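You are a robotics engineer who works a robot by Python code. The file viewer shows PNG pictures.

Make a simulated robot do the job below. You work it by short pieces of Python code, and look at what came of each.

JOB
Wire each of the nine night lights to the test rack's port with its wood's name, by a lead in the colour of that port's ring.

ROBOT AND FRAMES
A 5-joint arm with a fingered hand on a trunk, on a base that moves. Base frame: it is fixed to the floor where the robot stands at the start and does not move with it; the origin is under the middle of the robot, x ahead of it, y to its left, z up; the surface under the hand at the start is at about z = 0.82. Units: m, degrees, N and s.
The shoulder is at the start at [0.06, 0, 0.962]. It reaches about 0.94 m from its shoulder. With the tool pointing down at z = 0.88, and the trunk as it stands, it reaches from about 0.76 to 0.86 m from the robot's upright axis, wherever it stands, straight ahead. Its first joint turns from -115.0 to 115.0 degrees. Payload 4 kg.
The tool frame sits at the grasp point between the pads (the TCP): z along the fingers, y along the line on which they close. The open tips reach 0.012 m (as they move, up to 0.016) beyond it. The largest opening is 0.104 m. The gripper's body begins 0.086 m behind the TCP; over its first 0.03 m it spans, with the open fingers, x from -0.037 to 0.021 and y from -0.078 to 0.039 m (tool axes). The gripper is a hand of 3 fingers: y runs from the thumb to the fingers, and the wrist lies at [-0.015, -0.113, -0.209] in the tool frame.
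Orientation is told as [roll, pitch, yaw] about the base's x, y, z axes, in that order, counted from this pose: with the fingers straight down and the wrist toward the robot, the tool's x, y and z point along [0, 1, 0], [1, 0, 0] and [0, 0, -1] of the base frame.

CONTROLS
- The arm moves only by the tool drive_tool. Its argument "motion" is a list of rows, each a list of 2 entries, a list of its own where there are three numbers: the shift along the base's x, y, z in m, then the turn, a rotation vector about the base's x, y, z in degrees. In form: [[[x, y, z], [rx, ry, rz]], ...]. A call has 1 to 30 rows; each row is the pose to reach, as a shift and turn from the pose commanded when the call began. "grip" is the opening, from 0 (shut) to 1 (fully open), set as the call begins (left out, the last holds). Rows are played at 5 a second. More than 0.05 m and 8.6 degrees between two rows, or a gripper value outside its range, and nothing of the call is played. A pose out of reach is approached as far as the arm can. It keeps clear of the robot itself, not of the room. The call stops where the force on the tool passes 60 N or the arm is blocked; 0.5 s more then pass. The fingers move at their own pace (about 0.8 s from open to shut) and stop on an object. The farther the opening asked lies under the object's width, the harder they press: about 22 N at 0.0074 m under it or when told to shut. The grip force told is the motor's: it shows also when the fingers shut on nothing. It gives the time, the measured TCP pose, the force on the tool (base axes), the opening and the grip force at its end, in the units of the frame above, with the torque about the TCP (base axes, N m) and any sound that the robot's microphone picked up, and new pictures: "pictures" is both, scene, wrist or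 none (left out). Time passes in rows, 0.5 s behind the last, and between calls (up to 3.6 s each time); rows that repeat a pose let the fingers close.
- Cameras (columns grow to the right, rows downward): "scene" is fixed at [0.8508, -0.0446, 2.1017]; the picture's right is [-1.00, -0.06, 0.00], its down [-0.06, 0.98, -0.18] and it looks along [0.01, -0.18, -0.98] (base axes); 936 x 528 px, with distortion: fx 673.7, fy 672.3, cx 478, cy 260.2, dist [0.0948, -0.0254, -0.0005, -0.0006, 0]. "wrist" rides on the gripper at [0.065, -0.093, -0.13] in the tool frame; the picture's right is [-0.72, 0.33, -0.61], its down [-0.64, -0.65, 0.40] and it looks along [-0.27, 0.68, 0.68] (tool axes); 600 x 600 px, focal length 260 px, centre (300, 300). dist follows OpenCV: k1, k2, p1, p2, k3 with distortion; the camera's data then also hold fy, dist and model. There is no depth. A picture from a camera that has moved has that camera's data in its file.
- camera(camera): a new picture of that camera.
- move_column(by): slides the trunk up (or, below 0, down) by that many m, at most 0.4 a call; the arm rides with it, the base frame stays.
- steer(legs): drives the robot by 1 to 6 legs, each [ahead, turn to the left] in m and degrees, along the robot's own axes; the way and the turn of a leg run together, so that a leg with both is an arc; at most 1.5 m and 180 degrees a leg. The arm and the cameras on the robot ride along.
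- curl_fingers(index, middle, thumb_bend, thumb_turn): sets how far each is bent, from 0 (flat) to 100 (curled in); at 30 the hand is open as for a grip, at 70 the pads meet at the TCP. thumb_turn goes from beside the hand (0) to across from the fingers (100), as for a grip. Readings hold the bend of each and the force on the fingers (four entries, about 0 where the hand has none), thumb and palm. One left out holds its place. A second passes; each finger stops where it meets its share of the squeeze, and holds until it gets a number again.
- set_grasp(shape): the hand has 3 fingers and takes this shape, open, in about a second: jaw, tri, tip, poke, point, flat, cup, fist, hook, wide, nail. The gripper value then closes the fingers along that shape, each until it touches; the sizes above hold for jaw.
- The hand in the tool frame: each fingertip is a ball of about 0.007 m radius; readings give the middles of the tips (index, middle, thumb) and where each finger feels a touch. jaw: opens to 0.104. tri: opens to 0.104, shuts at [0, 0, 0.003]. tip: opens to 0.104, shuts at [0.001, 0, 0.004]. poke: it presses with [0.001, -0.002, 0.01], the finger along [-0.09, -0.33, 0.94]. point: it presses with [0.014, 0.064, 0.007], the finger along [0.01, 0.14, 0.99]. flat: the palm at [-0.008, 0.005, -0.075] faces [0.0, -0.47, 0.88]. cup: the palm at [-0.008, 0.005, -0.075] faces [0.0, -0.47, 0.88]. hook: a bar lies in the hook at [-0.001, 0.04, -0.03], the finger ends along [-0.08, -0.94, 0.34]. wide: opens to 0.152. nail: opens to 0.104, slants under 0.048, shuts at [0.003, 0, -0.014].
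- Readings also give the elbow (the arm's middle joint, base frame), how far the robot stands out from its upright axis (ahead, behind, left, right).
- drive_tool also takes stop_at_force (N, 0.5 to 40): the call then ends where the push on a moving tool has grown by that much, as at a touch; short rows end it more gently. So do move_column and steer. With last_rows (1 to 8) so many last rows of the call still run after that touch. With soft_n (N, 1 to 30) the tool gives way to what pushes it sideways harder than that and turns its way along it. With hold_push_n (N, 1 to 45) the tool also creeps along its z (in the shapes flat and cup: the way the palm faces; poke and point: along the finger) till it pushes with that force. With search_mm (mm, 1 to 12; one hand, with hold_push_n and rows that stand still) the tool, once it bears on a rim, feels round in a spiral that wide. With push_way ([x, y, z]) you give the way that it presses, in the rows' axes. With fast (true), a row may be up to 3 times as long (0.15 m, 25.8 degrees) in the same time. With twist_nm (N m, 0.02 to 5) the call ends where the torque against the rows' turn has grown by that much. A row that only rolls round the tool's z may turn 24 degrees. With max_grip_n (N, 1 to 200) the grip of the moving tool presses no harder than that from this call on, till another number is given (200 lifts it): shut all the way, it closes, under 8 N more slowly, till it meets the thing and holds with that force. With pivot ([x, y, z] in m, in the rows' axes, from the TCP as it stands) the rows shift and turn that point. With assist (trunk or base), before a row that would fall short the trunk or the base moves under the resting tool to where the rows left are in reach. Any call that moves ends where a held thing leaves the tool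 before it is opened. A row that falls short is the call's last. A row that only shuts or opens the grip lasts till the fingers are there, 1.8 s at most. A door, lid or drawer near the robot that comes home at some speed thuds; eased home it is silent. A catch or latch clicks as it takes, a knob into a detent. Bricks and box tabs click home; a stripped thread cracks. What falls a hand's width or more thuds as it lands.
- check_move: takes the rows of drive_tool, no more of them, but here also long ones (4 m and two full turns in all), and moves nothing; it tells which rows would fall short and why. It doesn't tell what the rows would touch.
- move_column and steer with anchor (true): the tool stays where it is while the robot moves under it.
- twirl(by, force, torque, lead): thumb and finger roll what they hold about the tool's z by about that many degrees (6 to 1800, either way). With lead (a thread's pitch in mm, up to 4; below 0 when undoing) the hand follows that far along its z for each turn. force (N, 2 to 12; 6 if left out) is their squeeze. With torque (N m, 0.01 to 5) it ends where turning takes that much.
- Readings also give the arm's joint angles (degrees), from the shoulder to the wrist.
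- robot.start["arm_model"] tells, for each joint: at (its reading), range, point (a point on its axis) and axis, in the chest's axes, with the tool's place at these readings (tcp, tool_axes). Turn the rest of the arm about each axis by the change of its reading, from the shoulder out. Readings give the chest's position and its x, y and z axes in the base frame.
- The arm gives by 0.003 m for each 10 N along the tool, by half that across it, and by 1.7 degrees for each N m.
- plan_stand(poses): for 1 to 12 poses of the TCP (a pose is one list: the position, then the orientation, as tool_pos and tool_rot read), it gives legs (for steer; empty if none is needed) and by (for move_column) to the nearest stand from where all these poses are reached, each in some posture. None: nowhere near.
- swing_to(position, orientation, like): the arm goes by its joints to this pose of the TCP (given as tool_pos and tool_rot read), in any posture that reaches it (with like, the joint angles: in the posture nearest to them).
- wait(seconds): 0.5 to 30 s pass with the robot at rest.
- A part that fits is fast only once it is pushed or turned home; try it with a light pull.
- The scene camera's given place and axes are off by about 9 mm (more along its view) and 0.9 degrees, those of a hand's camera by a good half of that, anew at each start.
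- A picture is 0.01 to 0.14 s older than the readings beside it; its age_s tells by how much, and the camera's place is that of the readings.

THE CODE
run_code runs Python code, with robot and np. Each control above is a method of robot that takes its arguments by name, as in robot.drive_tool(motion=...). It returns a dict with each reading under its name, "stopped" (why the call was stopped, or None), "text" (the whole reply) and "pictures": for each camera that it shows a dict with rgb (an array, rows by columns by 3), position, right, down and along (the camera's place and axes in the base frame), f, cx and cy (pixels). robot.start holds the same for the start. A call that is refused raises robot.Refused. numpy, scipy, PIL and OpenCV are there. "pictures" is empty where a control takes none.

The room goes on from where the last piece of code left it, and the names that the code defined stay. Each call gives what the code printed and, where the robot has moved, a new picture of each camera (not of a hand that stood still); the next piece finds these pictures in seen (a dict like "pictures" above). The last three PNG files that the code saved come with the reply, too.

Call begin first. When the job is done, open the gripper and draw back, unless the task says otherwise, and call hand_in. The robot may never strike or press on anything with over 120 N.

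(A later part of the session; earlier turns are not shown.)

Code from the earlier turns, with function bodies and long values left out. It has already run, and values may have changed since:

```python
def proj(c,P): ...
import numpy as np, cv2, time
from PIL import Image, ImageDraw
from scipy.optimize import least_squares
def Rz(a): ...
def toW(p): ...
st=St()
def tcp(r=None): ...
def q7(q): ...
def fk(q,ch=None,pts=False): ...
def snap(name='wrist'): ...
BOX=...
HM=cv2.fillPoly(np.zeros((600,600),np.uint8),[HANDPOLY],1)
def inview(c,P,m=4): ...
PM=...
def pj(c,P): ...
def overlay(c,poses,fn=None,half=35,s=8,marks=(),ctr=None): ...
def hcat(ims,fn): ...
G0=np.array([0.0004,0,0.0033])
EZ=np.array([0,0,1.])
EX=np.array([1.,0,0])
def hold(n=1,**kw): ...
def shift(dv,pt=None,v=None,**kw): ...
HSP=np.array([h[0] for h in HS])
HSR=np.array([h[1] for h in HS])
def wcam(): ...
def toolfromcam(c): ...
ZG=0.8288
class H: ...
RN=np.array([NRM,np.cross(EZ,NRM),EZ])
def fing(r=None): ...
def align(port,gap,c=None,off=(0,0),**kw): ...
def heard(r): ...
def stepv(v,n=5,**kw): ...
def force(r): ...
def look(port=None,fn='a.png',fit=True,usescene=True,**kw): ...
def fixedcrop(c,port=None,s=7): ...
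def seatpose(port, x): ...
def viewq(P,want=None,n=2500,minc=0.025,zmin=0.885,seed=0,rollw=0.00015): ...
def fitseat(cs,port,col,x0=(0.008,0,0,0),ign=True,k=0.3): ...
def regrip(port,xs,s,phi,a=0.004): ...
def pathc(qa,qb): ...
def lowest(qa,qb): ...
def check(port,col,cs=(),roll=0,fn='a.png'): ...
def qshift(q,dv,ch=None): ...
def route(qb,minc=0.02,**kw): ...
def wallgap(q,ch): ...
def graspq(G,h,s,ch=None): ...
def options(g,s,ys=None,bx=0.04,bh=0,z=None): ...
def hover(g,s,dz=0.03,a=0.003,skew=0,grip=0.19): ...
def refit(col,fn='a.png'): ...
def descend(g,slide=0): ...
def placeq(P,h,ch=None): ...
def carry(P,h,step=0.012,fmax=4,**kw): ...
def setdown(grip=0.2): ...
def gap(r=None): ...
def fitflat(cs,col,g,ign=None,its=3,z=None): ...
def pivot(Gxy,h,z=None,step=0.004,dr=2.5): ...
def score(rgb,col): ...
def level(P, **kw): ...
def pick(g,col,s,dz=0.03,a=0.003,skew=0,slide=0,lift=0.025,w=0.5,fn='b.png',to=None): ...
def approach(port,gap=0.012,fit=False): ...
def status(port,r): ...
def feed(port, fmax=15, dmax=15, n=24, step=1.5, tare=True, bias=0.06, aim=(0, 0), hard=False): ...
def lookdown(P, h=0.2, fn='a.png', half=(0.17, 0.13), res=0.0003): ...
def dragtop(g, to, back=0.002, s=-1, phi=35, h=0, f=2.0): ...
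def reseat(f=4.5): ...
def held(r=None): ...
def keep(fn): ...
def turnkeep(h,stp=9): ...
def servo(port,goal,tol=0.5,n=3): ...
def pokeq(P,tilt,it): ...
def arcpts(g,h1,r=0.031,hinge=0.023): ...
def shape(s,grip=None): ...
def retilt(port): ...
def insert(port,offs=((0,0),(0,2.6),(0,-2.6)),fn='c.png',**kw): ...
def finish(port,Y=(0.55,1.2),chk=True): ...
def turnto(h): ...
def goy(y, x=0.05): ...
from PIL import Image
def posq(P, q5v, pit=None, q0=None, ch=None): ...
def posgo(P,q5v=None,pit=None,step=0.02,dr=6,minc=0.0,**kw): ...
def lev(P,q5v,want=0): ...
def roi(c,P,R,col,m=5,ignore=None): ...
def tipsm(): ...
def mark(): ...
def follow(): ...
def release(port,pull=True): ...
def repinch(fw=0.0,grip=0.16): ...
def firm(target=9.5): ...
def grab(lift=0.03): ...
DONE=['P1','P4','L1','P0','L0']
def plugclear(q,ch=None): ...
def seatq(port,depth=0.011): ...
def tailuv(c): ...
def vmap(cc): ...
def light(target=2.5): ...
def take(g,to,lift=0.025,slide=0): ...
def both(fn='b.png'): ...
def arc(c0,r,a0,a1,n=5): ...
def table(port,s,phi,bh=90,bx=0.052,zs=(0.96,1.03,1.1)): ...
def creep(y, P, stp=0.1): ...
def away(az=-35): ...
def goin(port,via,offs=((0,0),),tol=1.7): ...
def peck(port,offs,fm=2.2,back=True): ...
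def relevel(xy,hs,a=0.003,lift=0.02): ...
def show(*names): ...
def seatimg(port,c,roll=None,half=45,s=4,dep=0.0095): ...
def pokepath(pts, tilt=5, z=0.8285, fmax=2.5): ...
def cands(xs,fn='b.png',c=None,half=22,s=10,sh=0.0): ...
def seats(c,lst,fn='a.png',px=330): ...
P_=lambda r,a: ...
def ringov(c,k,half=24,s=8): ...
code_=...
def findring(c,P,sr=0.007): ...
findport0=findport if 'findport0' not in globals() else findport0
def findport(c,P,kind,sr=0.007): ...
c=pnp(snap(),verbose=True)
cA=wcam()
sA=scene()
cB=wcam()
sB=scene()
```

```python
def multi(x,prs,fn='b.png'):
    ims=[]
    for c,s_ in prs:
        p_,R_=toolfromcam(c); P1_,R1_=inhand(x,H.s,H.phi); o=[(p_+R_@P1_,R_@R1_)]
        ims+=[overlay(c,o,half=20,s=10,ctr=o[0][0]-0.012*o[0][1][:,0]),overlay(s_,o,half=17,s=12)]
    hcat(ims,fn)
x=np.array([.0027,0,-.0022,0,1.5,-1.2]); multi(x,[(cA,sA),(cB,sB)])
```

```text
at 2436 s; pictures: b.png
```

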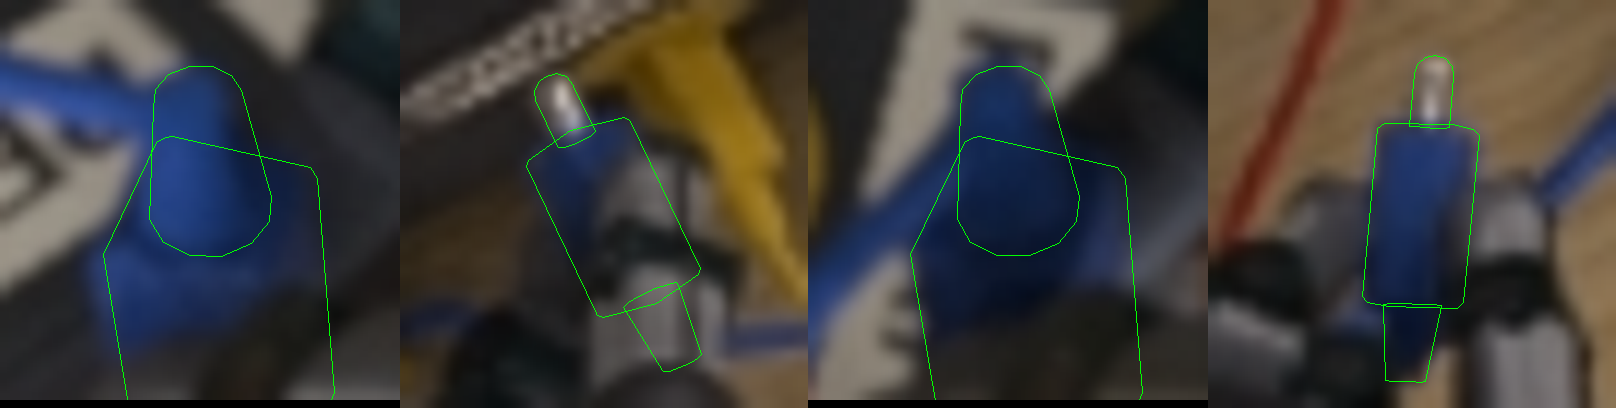

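```python
H.x=np.array([.003,0,-.0026,0,1.2,-1.2]); H.xp=H.x.copy()
carry([0.77,0.918,0.94],-10,step=0.008); carry([0.80,0.921,0.93],-1,step=0.008)
print(goin('L3',[]))
```

```text
carried F [-0.1 -0.7  0.8] w 0.0033 
carried F [ 0.7 -0.5  1.2] w 0.0033 
at port q [  75.    61.2   52.2   31.3 -103.6] roll 37
  w 0.0033 g 7.4 ff 9.0 9.0 tips [0.0004, 0.0115, 0.0056] [0.0004, -0.0107, 0.0033] touch [[0.0005, 0.0064, 0.0042], None, [0.0003, -0.0053, 0.0037]] F [ 0.2 -0.5 -1. ]
tail moved [-0.6 -1.1]
tip [-12.1   0.1   0.2] yaw,pitch [0.1 0.1] ['P2', 'P3', 'P4', 'P5']
seat q [  75.   68.   40.   38. -104.] True (0.0072, 'rack2', 10) (0.0108, 'L2', 9)
[0. 0.] -2.0(0.1,0.1) F-0.2(0.1,-0.3) t0.1,-0.1 | -1.2(-0.4,-0.4) F0.2(0.2,-0.1) t0.1,-0.1 | -0.6(0.0,-0.0) F0.2(-0.2,-0.2) t0.2,-0.0 | 1.0(0.3,-0.2) F0.2(-0.3,-0.1) t0.2,-0.0 | 1.0(0.3,-0.2) F-0.4(0.2,-0.4) t0.2,-0.0 | 3.2(0.5,-0.3) F-0.7(0.1,-0.6) t0.0,0.5
3.7(0.6,0.4) F-1.3(1.0,-0.8) | 4.8(-0.6,-0.5) F-2.7(1.0,-0.3) | 6.0(-0.4,0.4) F-3.6(0.6,-0.5) | 7.7(0.1,0.1) F-6.4(0.5,0.8) | 8.3(0.6,0.6) F-7.0(0.7,0.0) | 9.2(0.2,-0.8) F-9.0(1.2,1.4) | 9.6(0.3,-0.5) F-10.9(2.1,0.6) | 12.0(0.3,0.0) F-8.7(3.1,-0.2) | 13.3(0.3,-0.5) F-9.5(4.1,0.5) {'heard': 'snap'} | 13.6(0.2,-0.6) F-11.9(4.4,1.2)
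  w 0.0026 g 21.9 ff 25.3 21.9 tips [0.0023, 0.0097, 0.0043] [0.0022, -0.0078, 0.0033] touch [[0.0013, 0.0054, 0.0042], None, [0.0014, -0.0062, 0.0032]] F [-11.9   4.6   1.3]
SNAP
True
at 2462 s; pictures: scene, wrist, a.png, c.png
```

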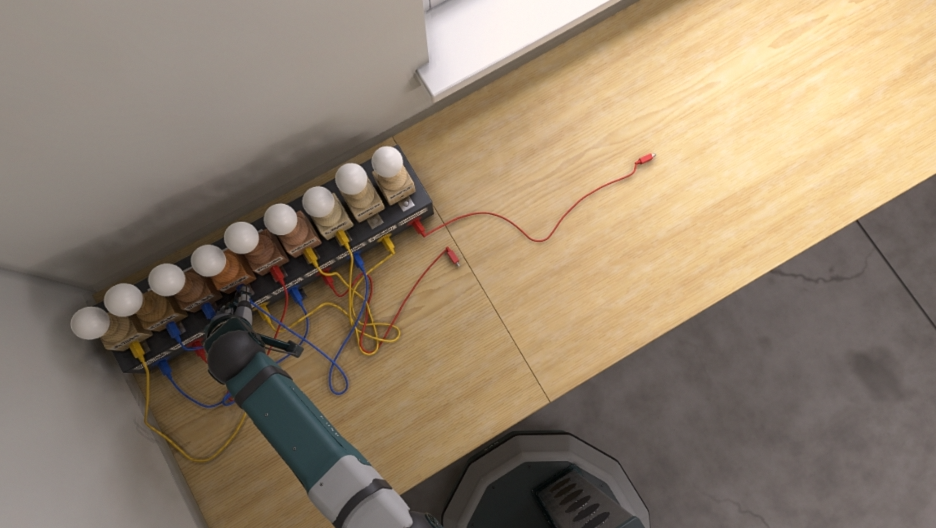

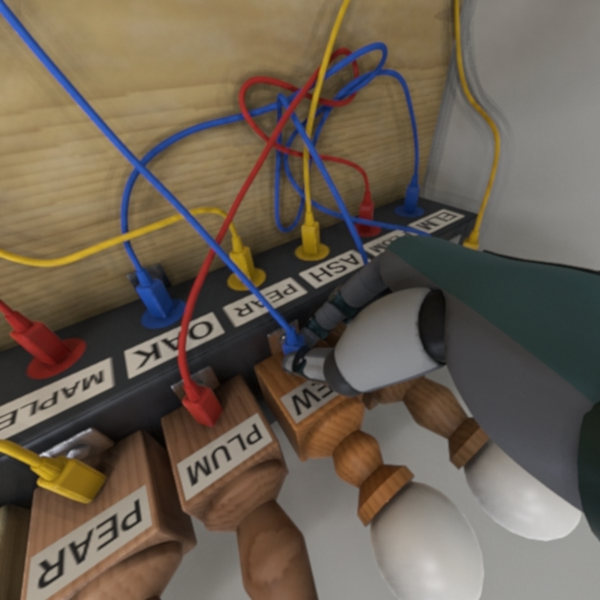

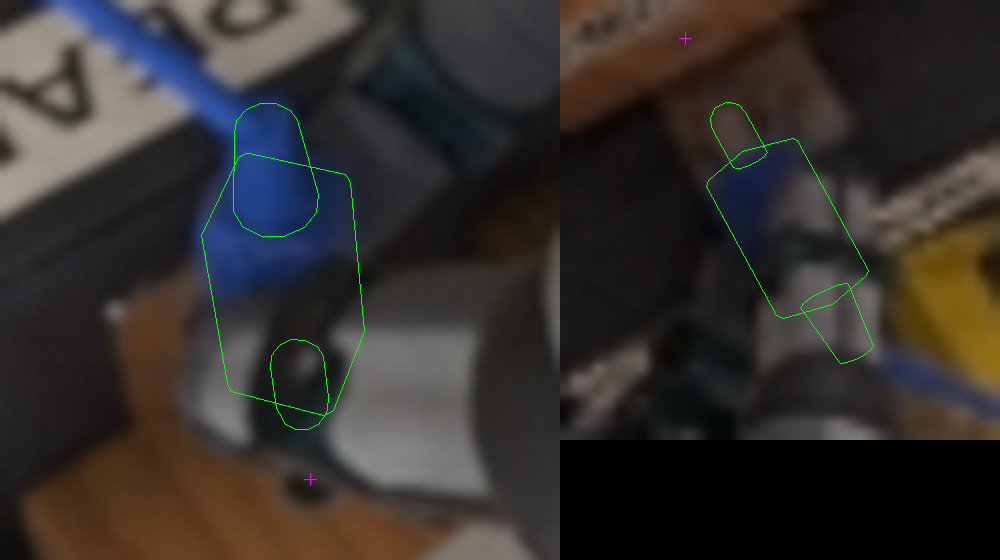

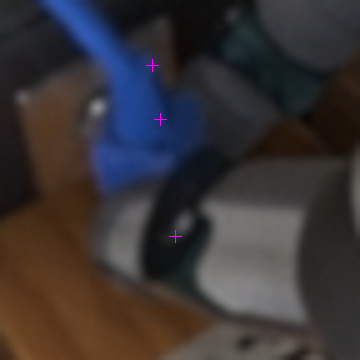

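```python
r=stepv([0.8,0.6,0],4); print(status('L3',r)[3])
c1=release('L3'); DONE.append('L3')
route(viewq(PM['L3']-0.012*NRM,zmin=0.97)); hold(2); c2=wcam()
seats(c2,[('L4',-36),('L3',-37),('L2',-36)],px=400)
away(); L=survey('b.png',Y=(0.1,1.05),res=0.0006)
```

```text
13.9(0.5,-0.2) F-12.9(5.0,0.3)
light pull [ 2.4  1.8 -0.4] {}
0 r 0.7058 0.1466 -94 0.89 | 1 r 0.7324 0.5719 -176 0.82 | 2 r 0.8146 0.7969 4 0.76 | 3 r 0.8203 0.5993 9 0.67 | 4 y 0.7582 0.7787 147 0.69 | 5 y 0.8199 0.6632 -11 0.68 | 6 y 0.7332 0.7927 152 0.66 | 7 y 0.8229 0.9903 1 0.66 | 8 y 0.8094 0.7501 -36 0.63 | 9 y 0.7696 0.7705 -37 0.63 | 10 y 0.8106 0.9293 11 0.62 | 11 b 0.8216 0.7275 -10 0.64 |
at 2482 s; pictures: scene, wrist, a.png, b.png
```

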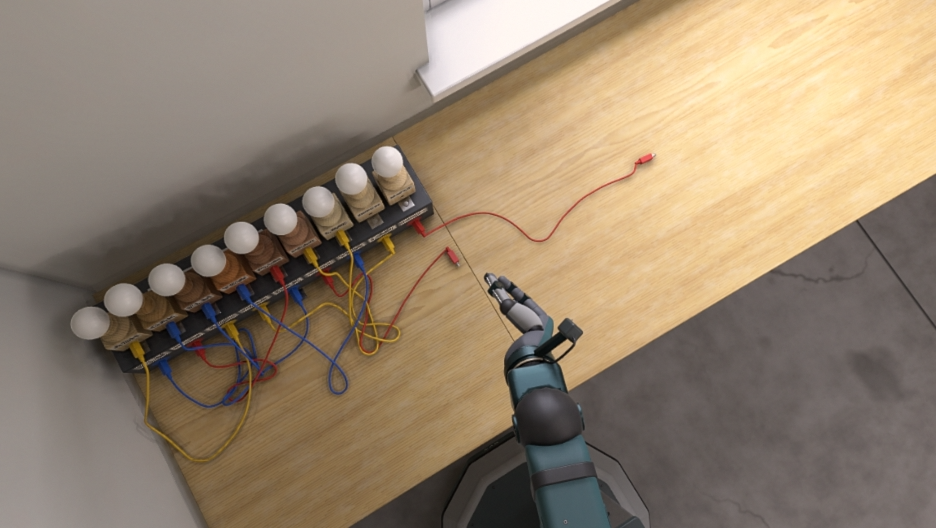

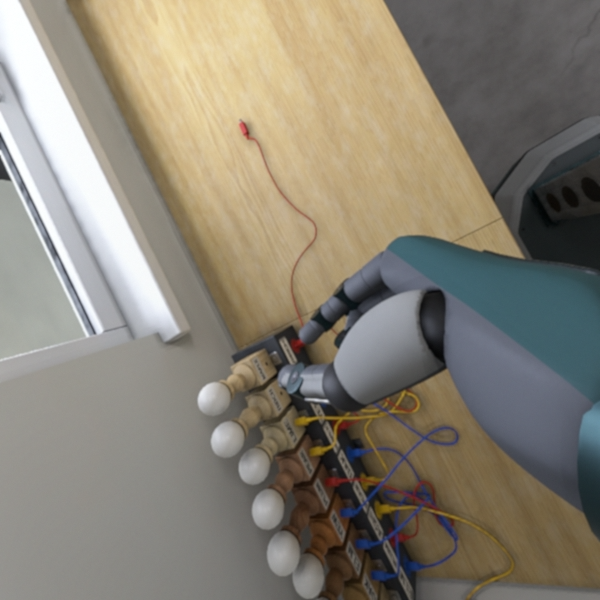

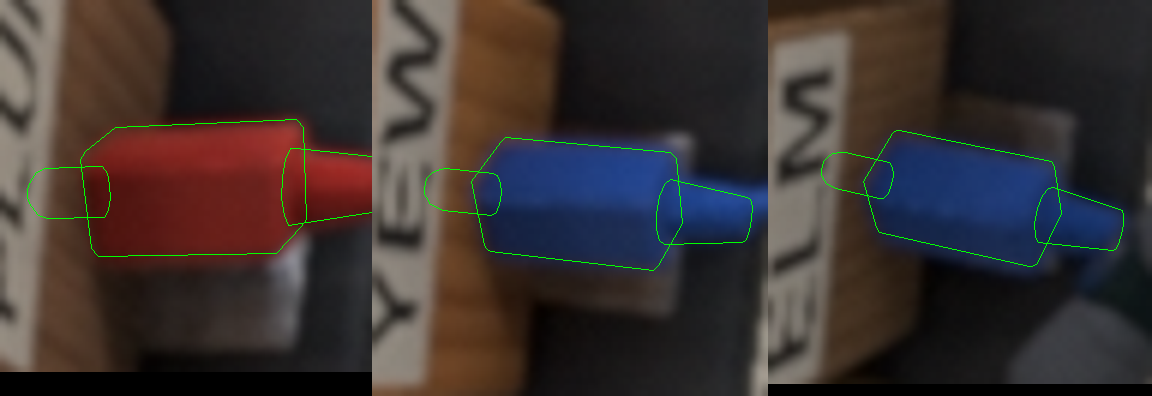

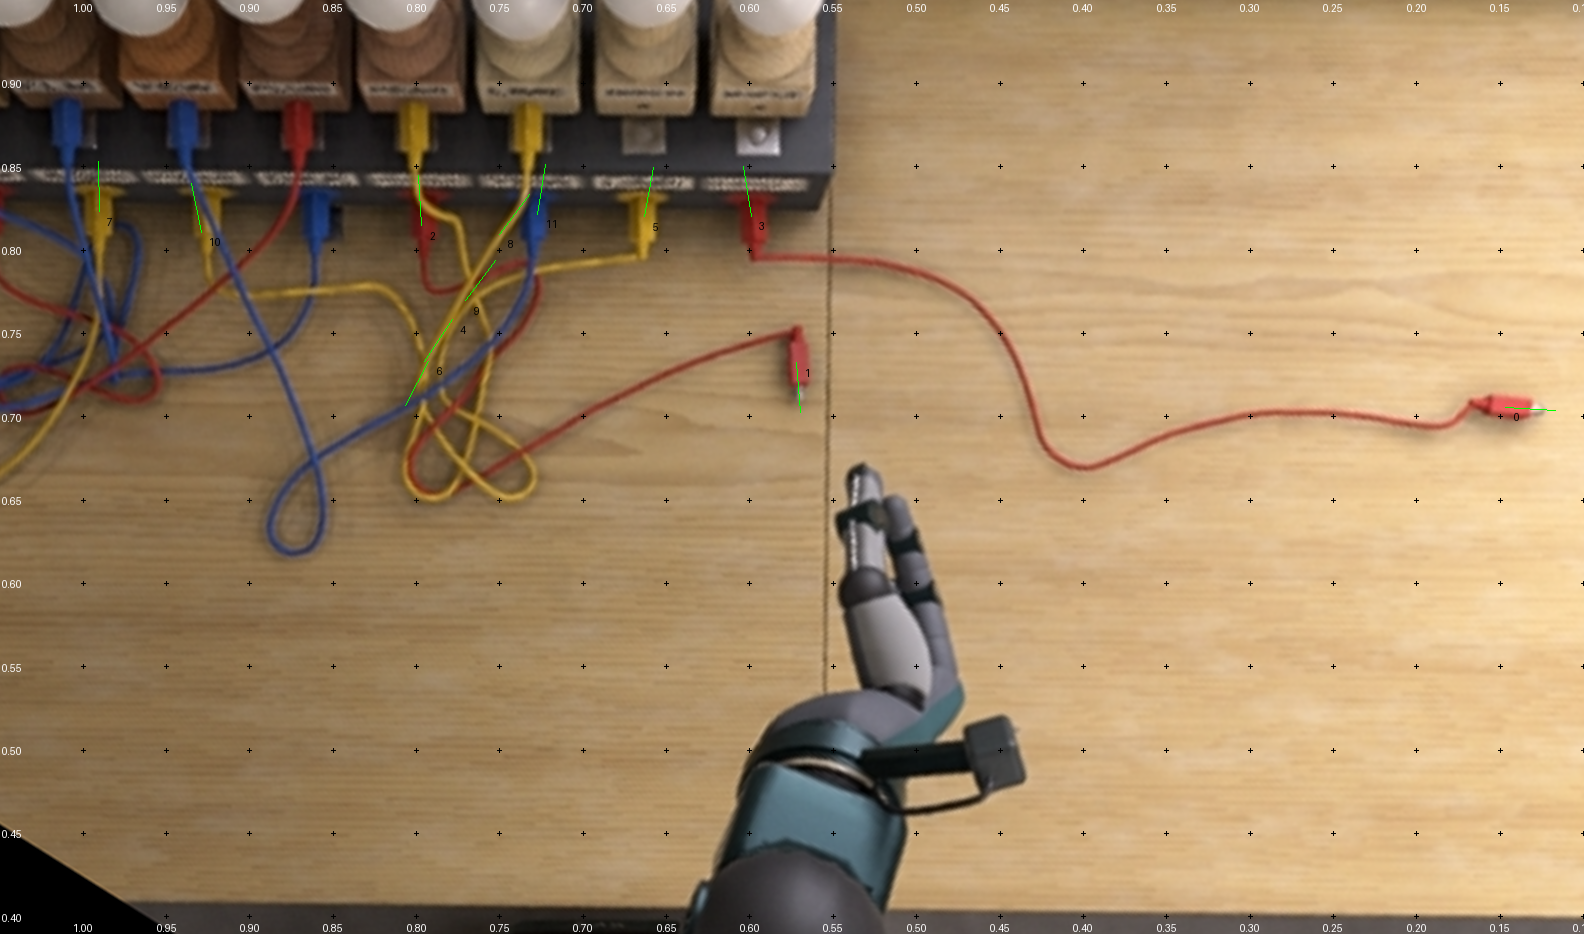

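```python
route([92,10,108,25,0]); goy(0.39); shape('point')
Hn=np.array([0.7324,0.5719])-0.023*(Rz(-176)@EX)[:2]
pts=[P_(0.031,147),P_(0.031,160)]+[P_(0.030,a) for a in(175,190,205,220,235,248,258)]
pokepath(pts,tilt=6)
route([112,10,108,25,0]); L=survey('a.png',Y=(0.3,0.9),res=0.0005)
```

```text
base [ 0.051  0.391 89.895]
down [-1.4 -0.   1.5] 0.0 None
end 0.0 [-0.7  0.4 -0.1] 
0 r 0.7591 0.5512 -72 0.8 | 1 r 0.8145 0.7969 4 0.77 | 2 r 0.8203 0.5993 9 0.67 | 3 y 0.7583 0.7788 146 0.72 | 4 y 0.8202 0.6631 -11 0.67 | 5 y 0.7309 0.7929 156 0.67 | 6 y 0.7697 0.7706 -36 0.65 | 7 y 0.8093 0.7501 -36 0.64 | 8 b 0.8214 0.7276 -10 0.64 |
at 2505 s; pictures: scene, wrist, a.png
```

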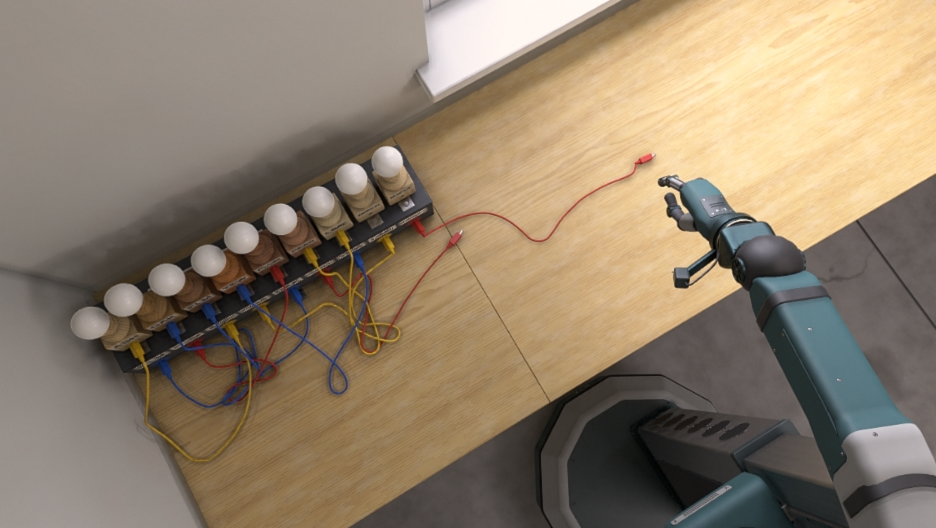

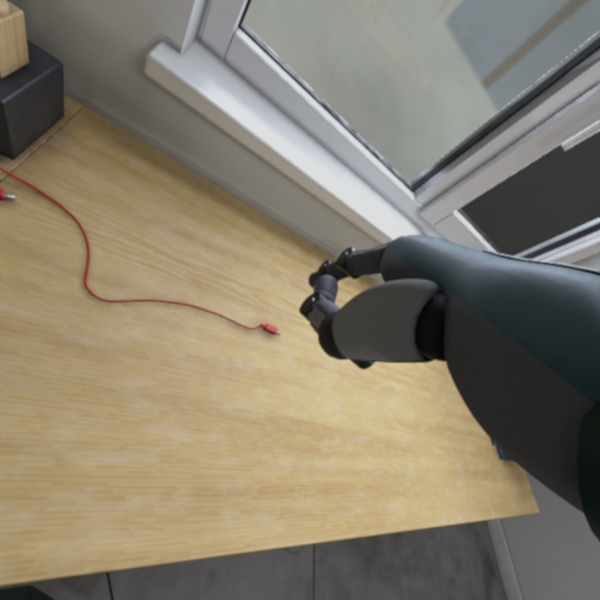

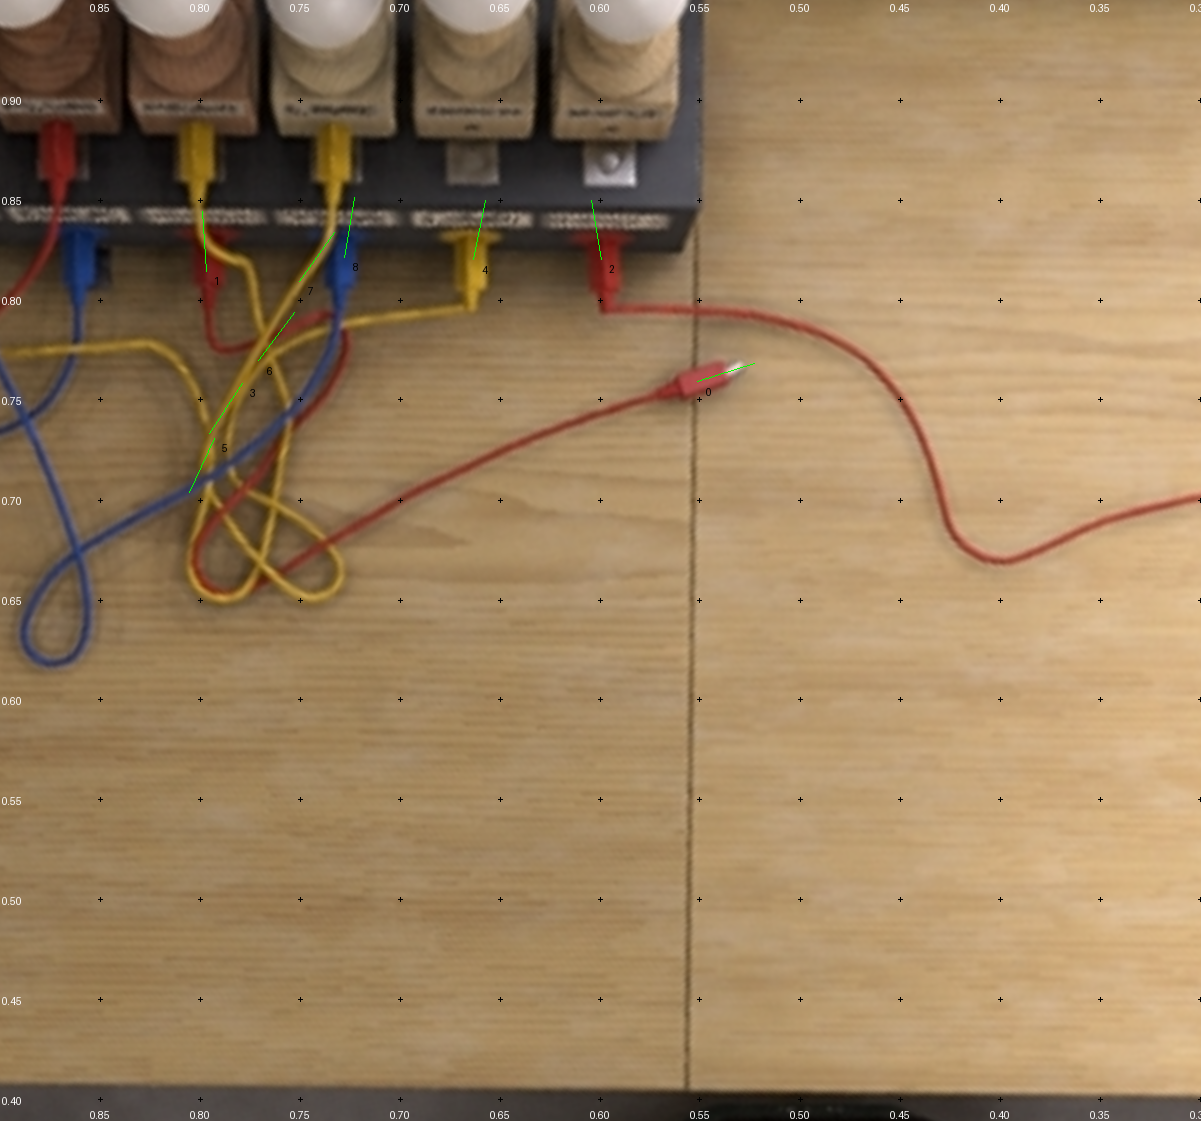

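```python
shape('tip',0.17)
g=np.array([0.7591,0.5512,-72.]); options(g,-1)
q_,ph_=graspq(np.r_[g[:2],ZG],g[2],-1); print(plugclear(q_))
p_,R_=fk(q_); P__=p_+HSP@R_.T
for k in BOX:
    lo,hi=BOX[k]; d=np.linalg.norm(np.maximum(np.maximum(np.array(lo)-P__,P__-np.array(hi)),0),axis=1)-HSR; print(k,round(d.min(),4),d.argmin(),end='; ')
```

```text
None (array([ 82.,  58.,  73.,  11., -13.]), np.float64(8.0), (0.0157, 'bench', 10))
(0.0191, 'P8', 9)
bench 0.0157 10; rack 0.0259 13; lights 0.0593 13; back 0.2208 13; side 0.5581 0; sill 0.1425 13; rack2 0.274 11; rack3 0.0259 13;
at 2508 s; pictures: scene, wrist
```

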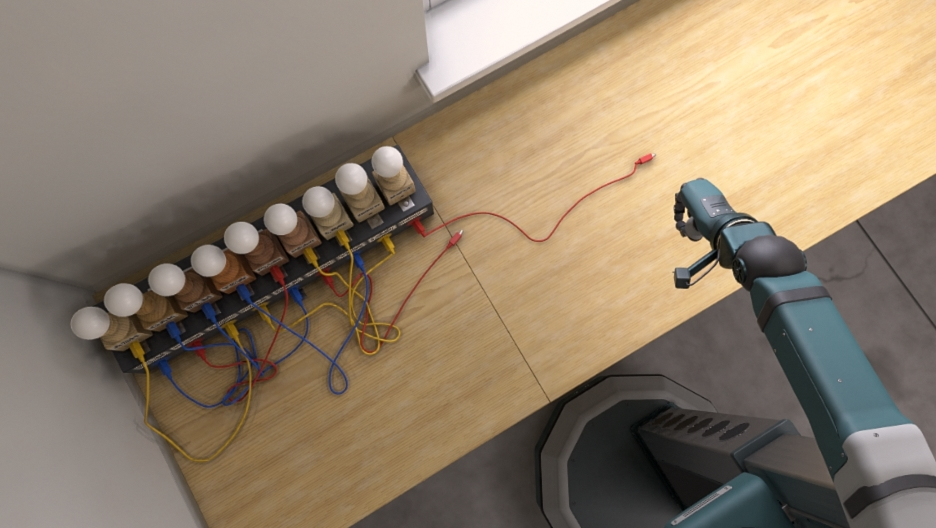

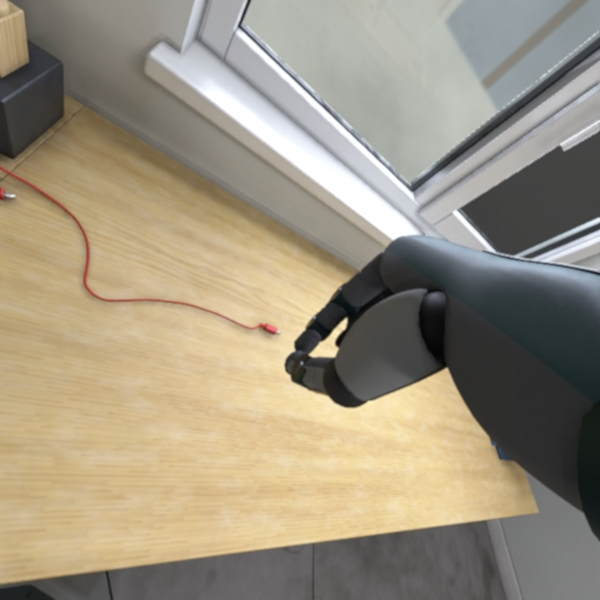

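```python
hold(3,grip=0.25); hold(3,grip=0.17); print(gap())
hover(g,-1,a=0.003,skew=0,grip=0.17); g2=refit('r'); print(gap())
```

```text
0.019700000000000002
hover [ 82.  55.  74.  14. -13.] phi 7.9
refit [  0.7592   0.5496 -71.9084] d [ 0.1 -1.6  0.1] 0.28 6
0.019700000000000002
at 2514 s; pictures: scene, wrist, a.png
```

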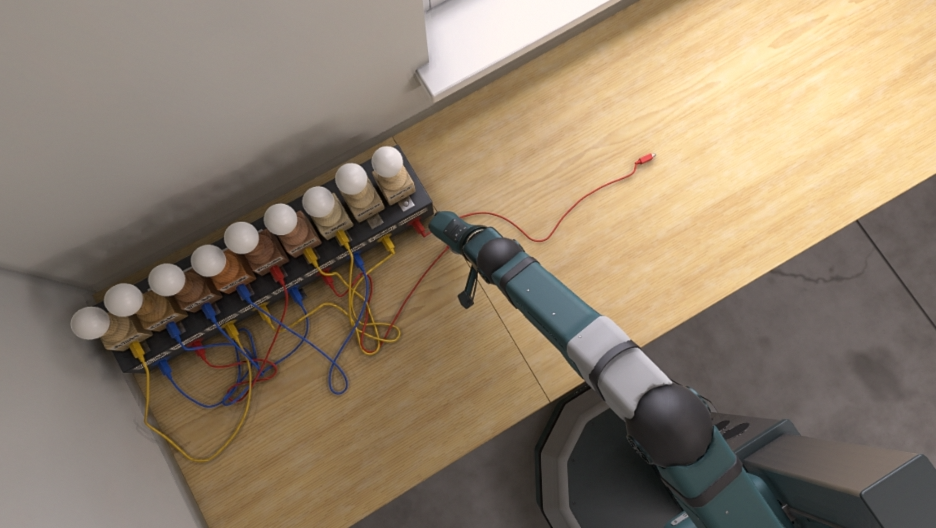

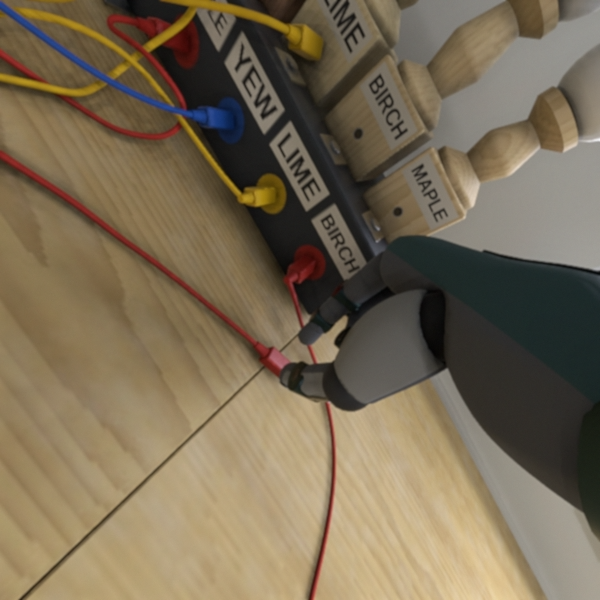

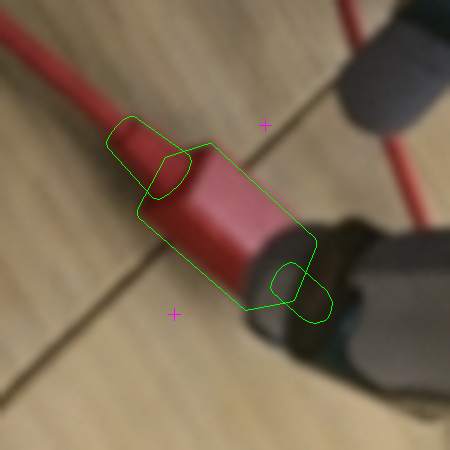

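```python
g=np.array([0.7592,0.5500,-72.]); H.col='r'
ok=take(g,[],lift=0.015); print(ok,H.phi,H.x)
if ok:
    for P in([0.752,0.52,0.86],[0.752,0.495,0.875],[0.752,0.48,0.885]):
        r=posgo(P,step=0.005,stop_at_force=2.5); print(toW(hold(4)['mean force']).round(2) if 'mean force' in hold(1) else force(st.r).round(2))
        if r['stopped']: break
L=survey('a.png',Y=(0.35,0.95),res=0.0005)
```

```text
down k 2 err along,left,up [ 0.1 -0.7  1.3] [0.9, 0.0, 0.0, 0.0, 0.0, 0.1]
  w 0.0071 g 11.4 ff 11.1 11.1 tips [0.0006, 0.0087, 0.0035] [-0.0004, -0.0121, 0.0032] touch [[0.0011, 0.0041, 0.0035], None, [0.0, -0.007, 0.0029]] F [-0.1  0.6 -0.1]
nominal a,l,u [ 2.9  0.  -3. ] r,p,y [0. 0. 0.] | fit a,l,u [ 4.8 -2.3 -3.7] r,p,y [-6.5  2.6  2.6] 0.19
True 7.877814374611933 [ 0.0029  0.     -0.003   0.      0.      0.    ]
at [0.75  0.521 0.86 ] heading -74 pitch 0 roll -0 F [0.6 0.7 1. ] True
[-0.15  0.24 -0.4 ]
at [0.752 0.496 0.874] heading -76 pitch 0 roll -0 F [ 0.4 -0.7  0.3] True
[-0.18 -0.04  0.  ]
at [0.751 0.479 0.886] heading -78 pitch 0 roll 0 F [-0.1  0.2 -0.2] True
[ 0.14  0.16 -0.2 ]
0 r 0.8152 0.7971 4 0.76 | 1 r 0.8203 0.5994 10 0.66 | 2 y 0.7721 0.7632 163 0.69 | 3 y 0.8203 0.6631 -11 0.67 | 4 y 0.7306 0.7775 168 0.64 | 5 y 0.8111 0.9295 13 0.63 | 6 b 0.8215 0.7273 -11 0.65 |
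at 2531 s; pictures: scene, wrist, b.png, a.png
```

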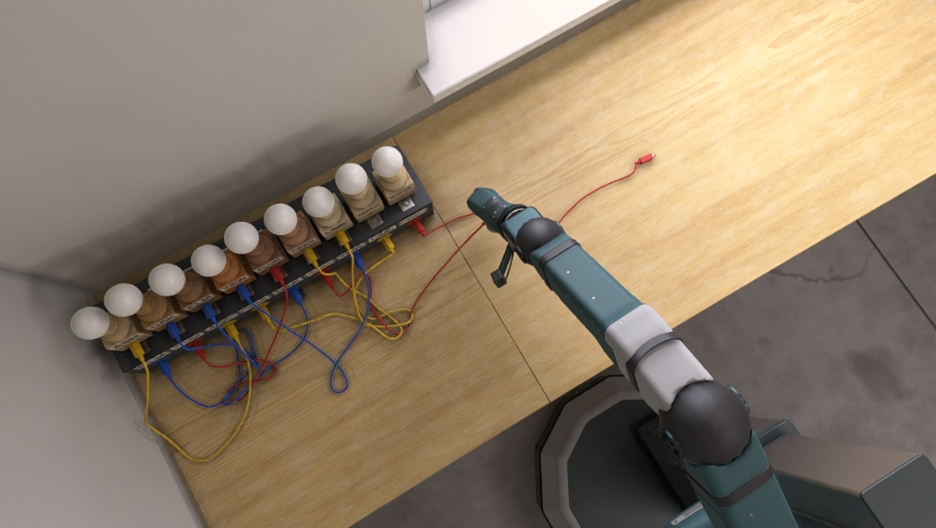

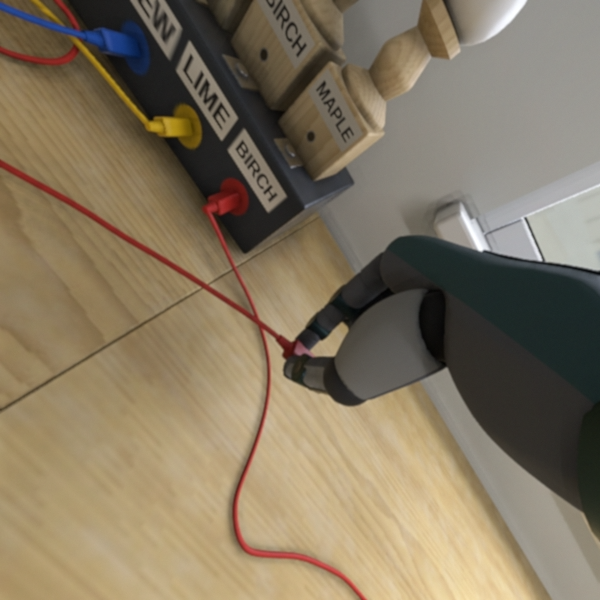

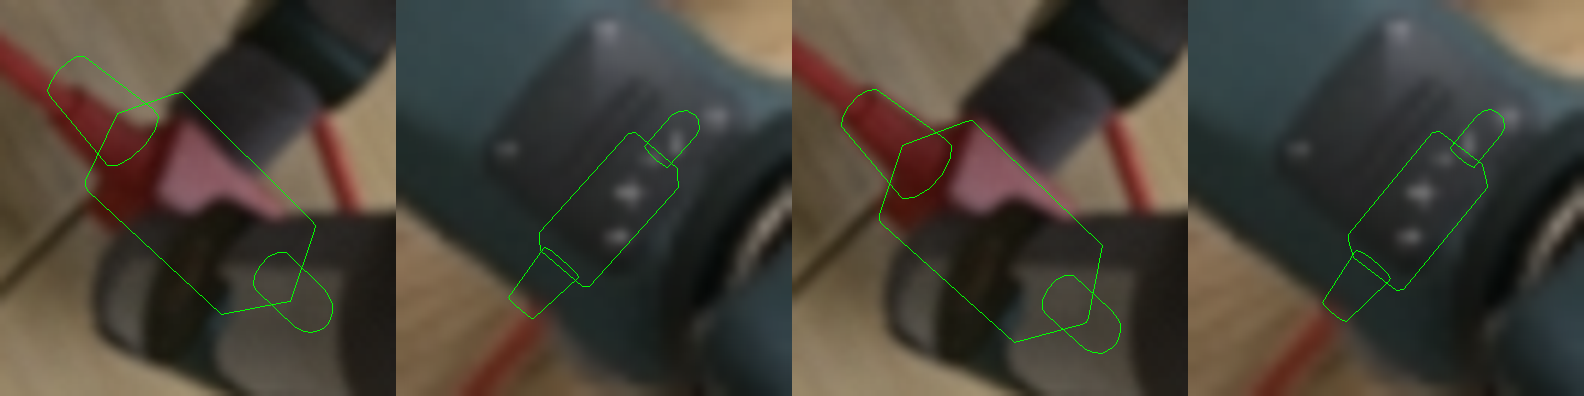

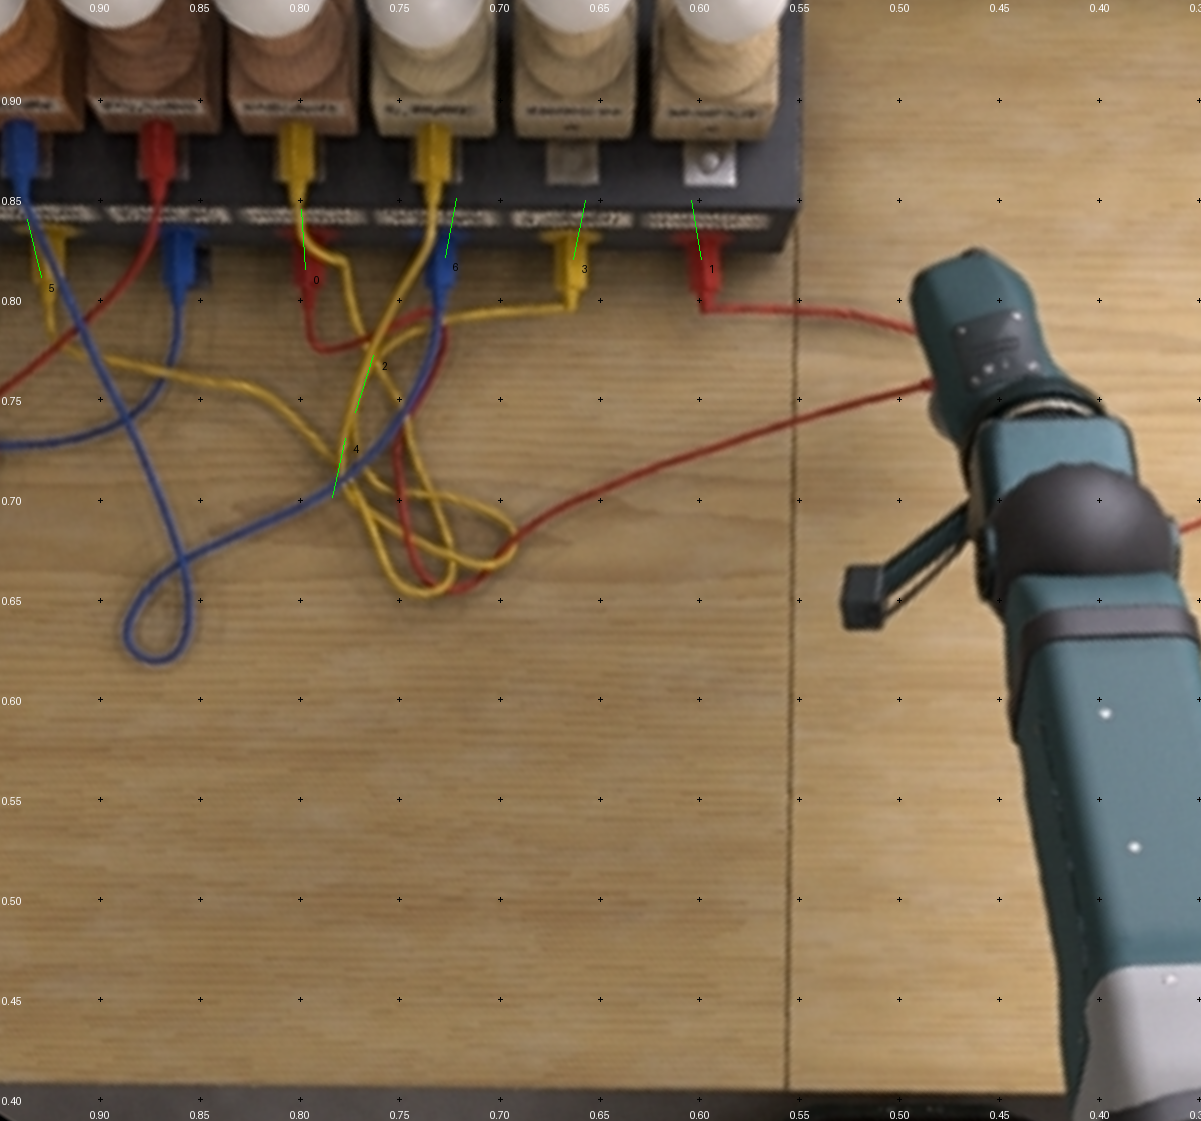

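```python
xy=(0.732,0.525)
for h in(-45,-40,-37): options([*xy,h],-1)
posgo([0.735,0.52,0.845],step=0.008)
p,R=tcp(); G=p+R@G0; shift([xy[0]-G[0],xy[1]-G[1],0.8312-G[2]],step=0.004,stop_at_force=3); hold(3,grip=0,max_grip_n=3)
for h in(-60,-48,-39): pivot(xy,h,z=0.8300)
H.x=np.array([.004,0,0,0,0,0.]); repinch(grip=0.16)
ok=grab(0.02); firm(9.5); H.xp=H.x.copy(); hold(2); cB=wcam(); sB=scene(); multi(H.x,[(cB,sB)]); print(H.phi,H.x,cB['ob']); fing()
```

```text
None (array([ 82.,  52.,  92., -14., -49.]), np.float64(35.1), (0.0122, 'bench', 10))
None (array([ 82.,  53.,  96., -22., -57.]), np.float64(42.6), (0.0107, 'bench', 10))
None (array([ 82.,  53.,  98., -29., -62.]), np.float64(48.2), (0.0095, 'bench', 10))
at [0.734 0.519 0.845] heading -75 pitch -0 roll -0 F [0.6 0.1 0.5] True
pivot phi 19.2 [0.7318 0.5251 0.8305]
  w 0.0073 g 2.9 ff 3.1 2.8 tips [0.0014, 0.0103, 0.0049] [0.001, -0.0138, 0.0028] touch [[0.0013, 0.0041, 0.0038], None, [0.0007, -0.0077, 0.0034]] F [-0.6 -0.9  0.9]
pivot phi 30.8 [0.7312 0.5268 0.831 ]
  w 0.0073 g 3.1 ff 4.4 3.3 tips [0.0016, 0.0091, 0.0047] [0.001, -0.0138, 0.0028] touch [[0.0025, 0.0058, 0.0072], None, [0.0, -0.0076, 0.0032]] F [-1.1  0.3  2.2]
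pivot phi 44.5 [0.7329 0.5243 0.8297]
  w 0.0073 g 2.9 ff 5.2 2.9 tips [0.0005, 0.0107, 0.0043] [0.001, -0.0138, 0.0028] touch [[0.0015, 0.0071, 0.0069], None, [-0.0007, -0.0079, 0.0038]] F [0.2 0.6 3.1]
repinch 1 [0.7326 0.5235 0.8276]
  w 0.0117 g 9.6 ff 7.8 7.8 tips [0.0017, 0.0114, 0.0031] [0.002, -0.0121, 0.0023] touch [[0.0006, 0.0062, 0.0027], None, [0.0005, -0.0064, 0.0031]] F [-0.1 -0.2 -0.2]
44.49965093450403 [ 0.004   0.     -0.0005  0.      0.      0.    ] ['P6', 'P7']
  w 0.0087 g 10.0 ff 8.4 8.4 tips [0.0012, 0.011, 0.0041] [0.0002, -0.0106, 0.003] touch [[0.002, 0.0057, 0.0028], None, [-0.0006, -0.0069, 0.0036]] F [ 0.   0.  -0.3]
at 2553 s; pictures: scene, wrist, b.png
```

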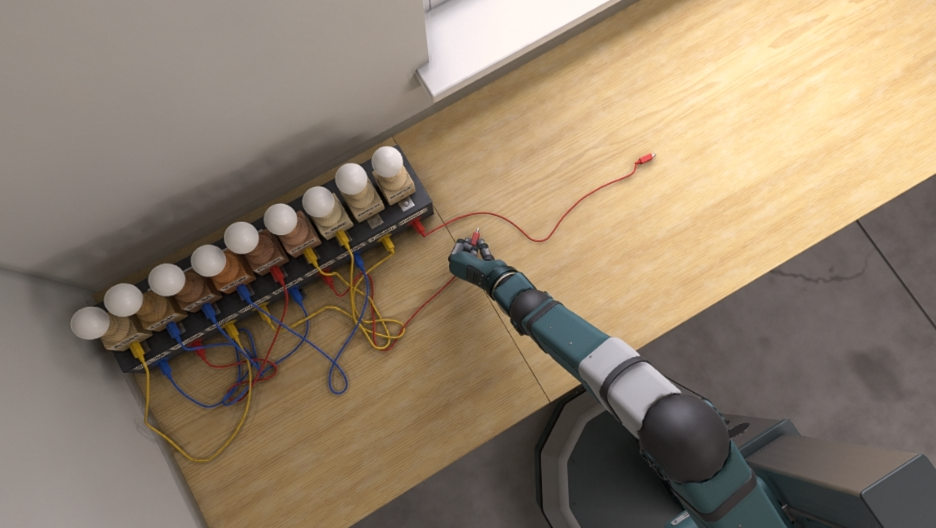

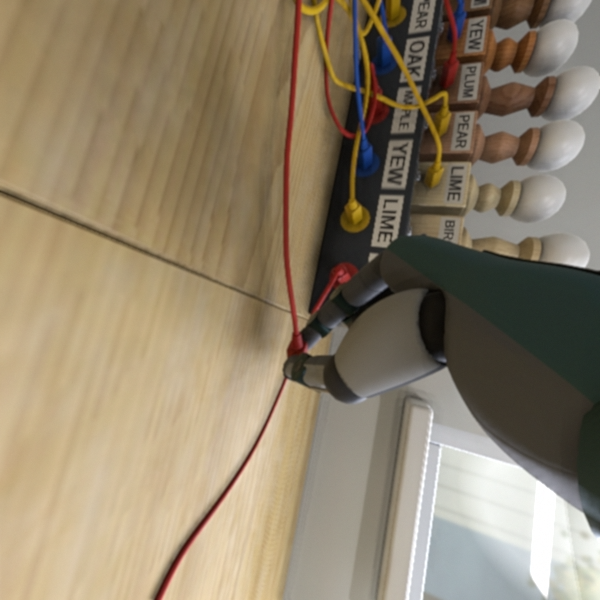

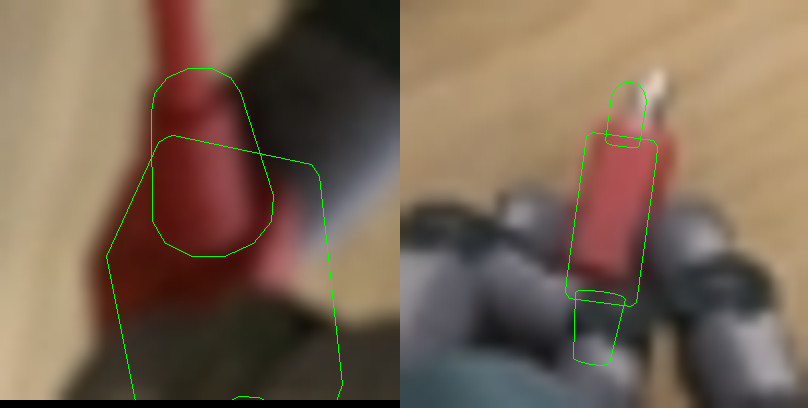

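```python
H.x=np.array([.0063,-.0006,-.0016,0,0,-7.5]); H.xp=H.x.copy()
posgo([0.74,0.55,0.89],step=0.008); posgo([0.765,0.585,0.935],step=0.008)
carry([0.79,0.598,0.935],-2,step=0.008); hold(2); cA=wcam(); sA=scene(); seatq('L8'); fing()
multi(H.x,[(cB,sB),(cA,sA)]); print(cA['ob'])
```

```text
at [0.74  0.549 0.89 ] heading -44 pitch 0 roll 0 F [-0.3 -0.3 -0.5] True
at [0.764 0.584 0.934] heading -42 pitch -0 roll 0 F [-0.2 -0.1  0.4] True
carried F [-0.1  0.8 -0.9] w 0.0078 
seat q [  76.   70.   33.   47. -110.] True (0.0059, 'rack', 10) (0.0569, 'P8', 10)
  w 0.0078 g 9.9 ff 8.8 8.8 tips [0.0012, 0.011, 0.0041] [0.0004, -0.0115, 0.0033] touch [[0.0015, 0.0058, 0.0026], None, [0.0018, -0.0065, 0.0023]] F [-0.   0.2 -0.4]
['P8']
at 2560 s; pictures: scene, wrist, b.png
```

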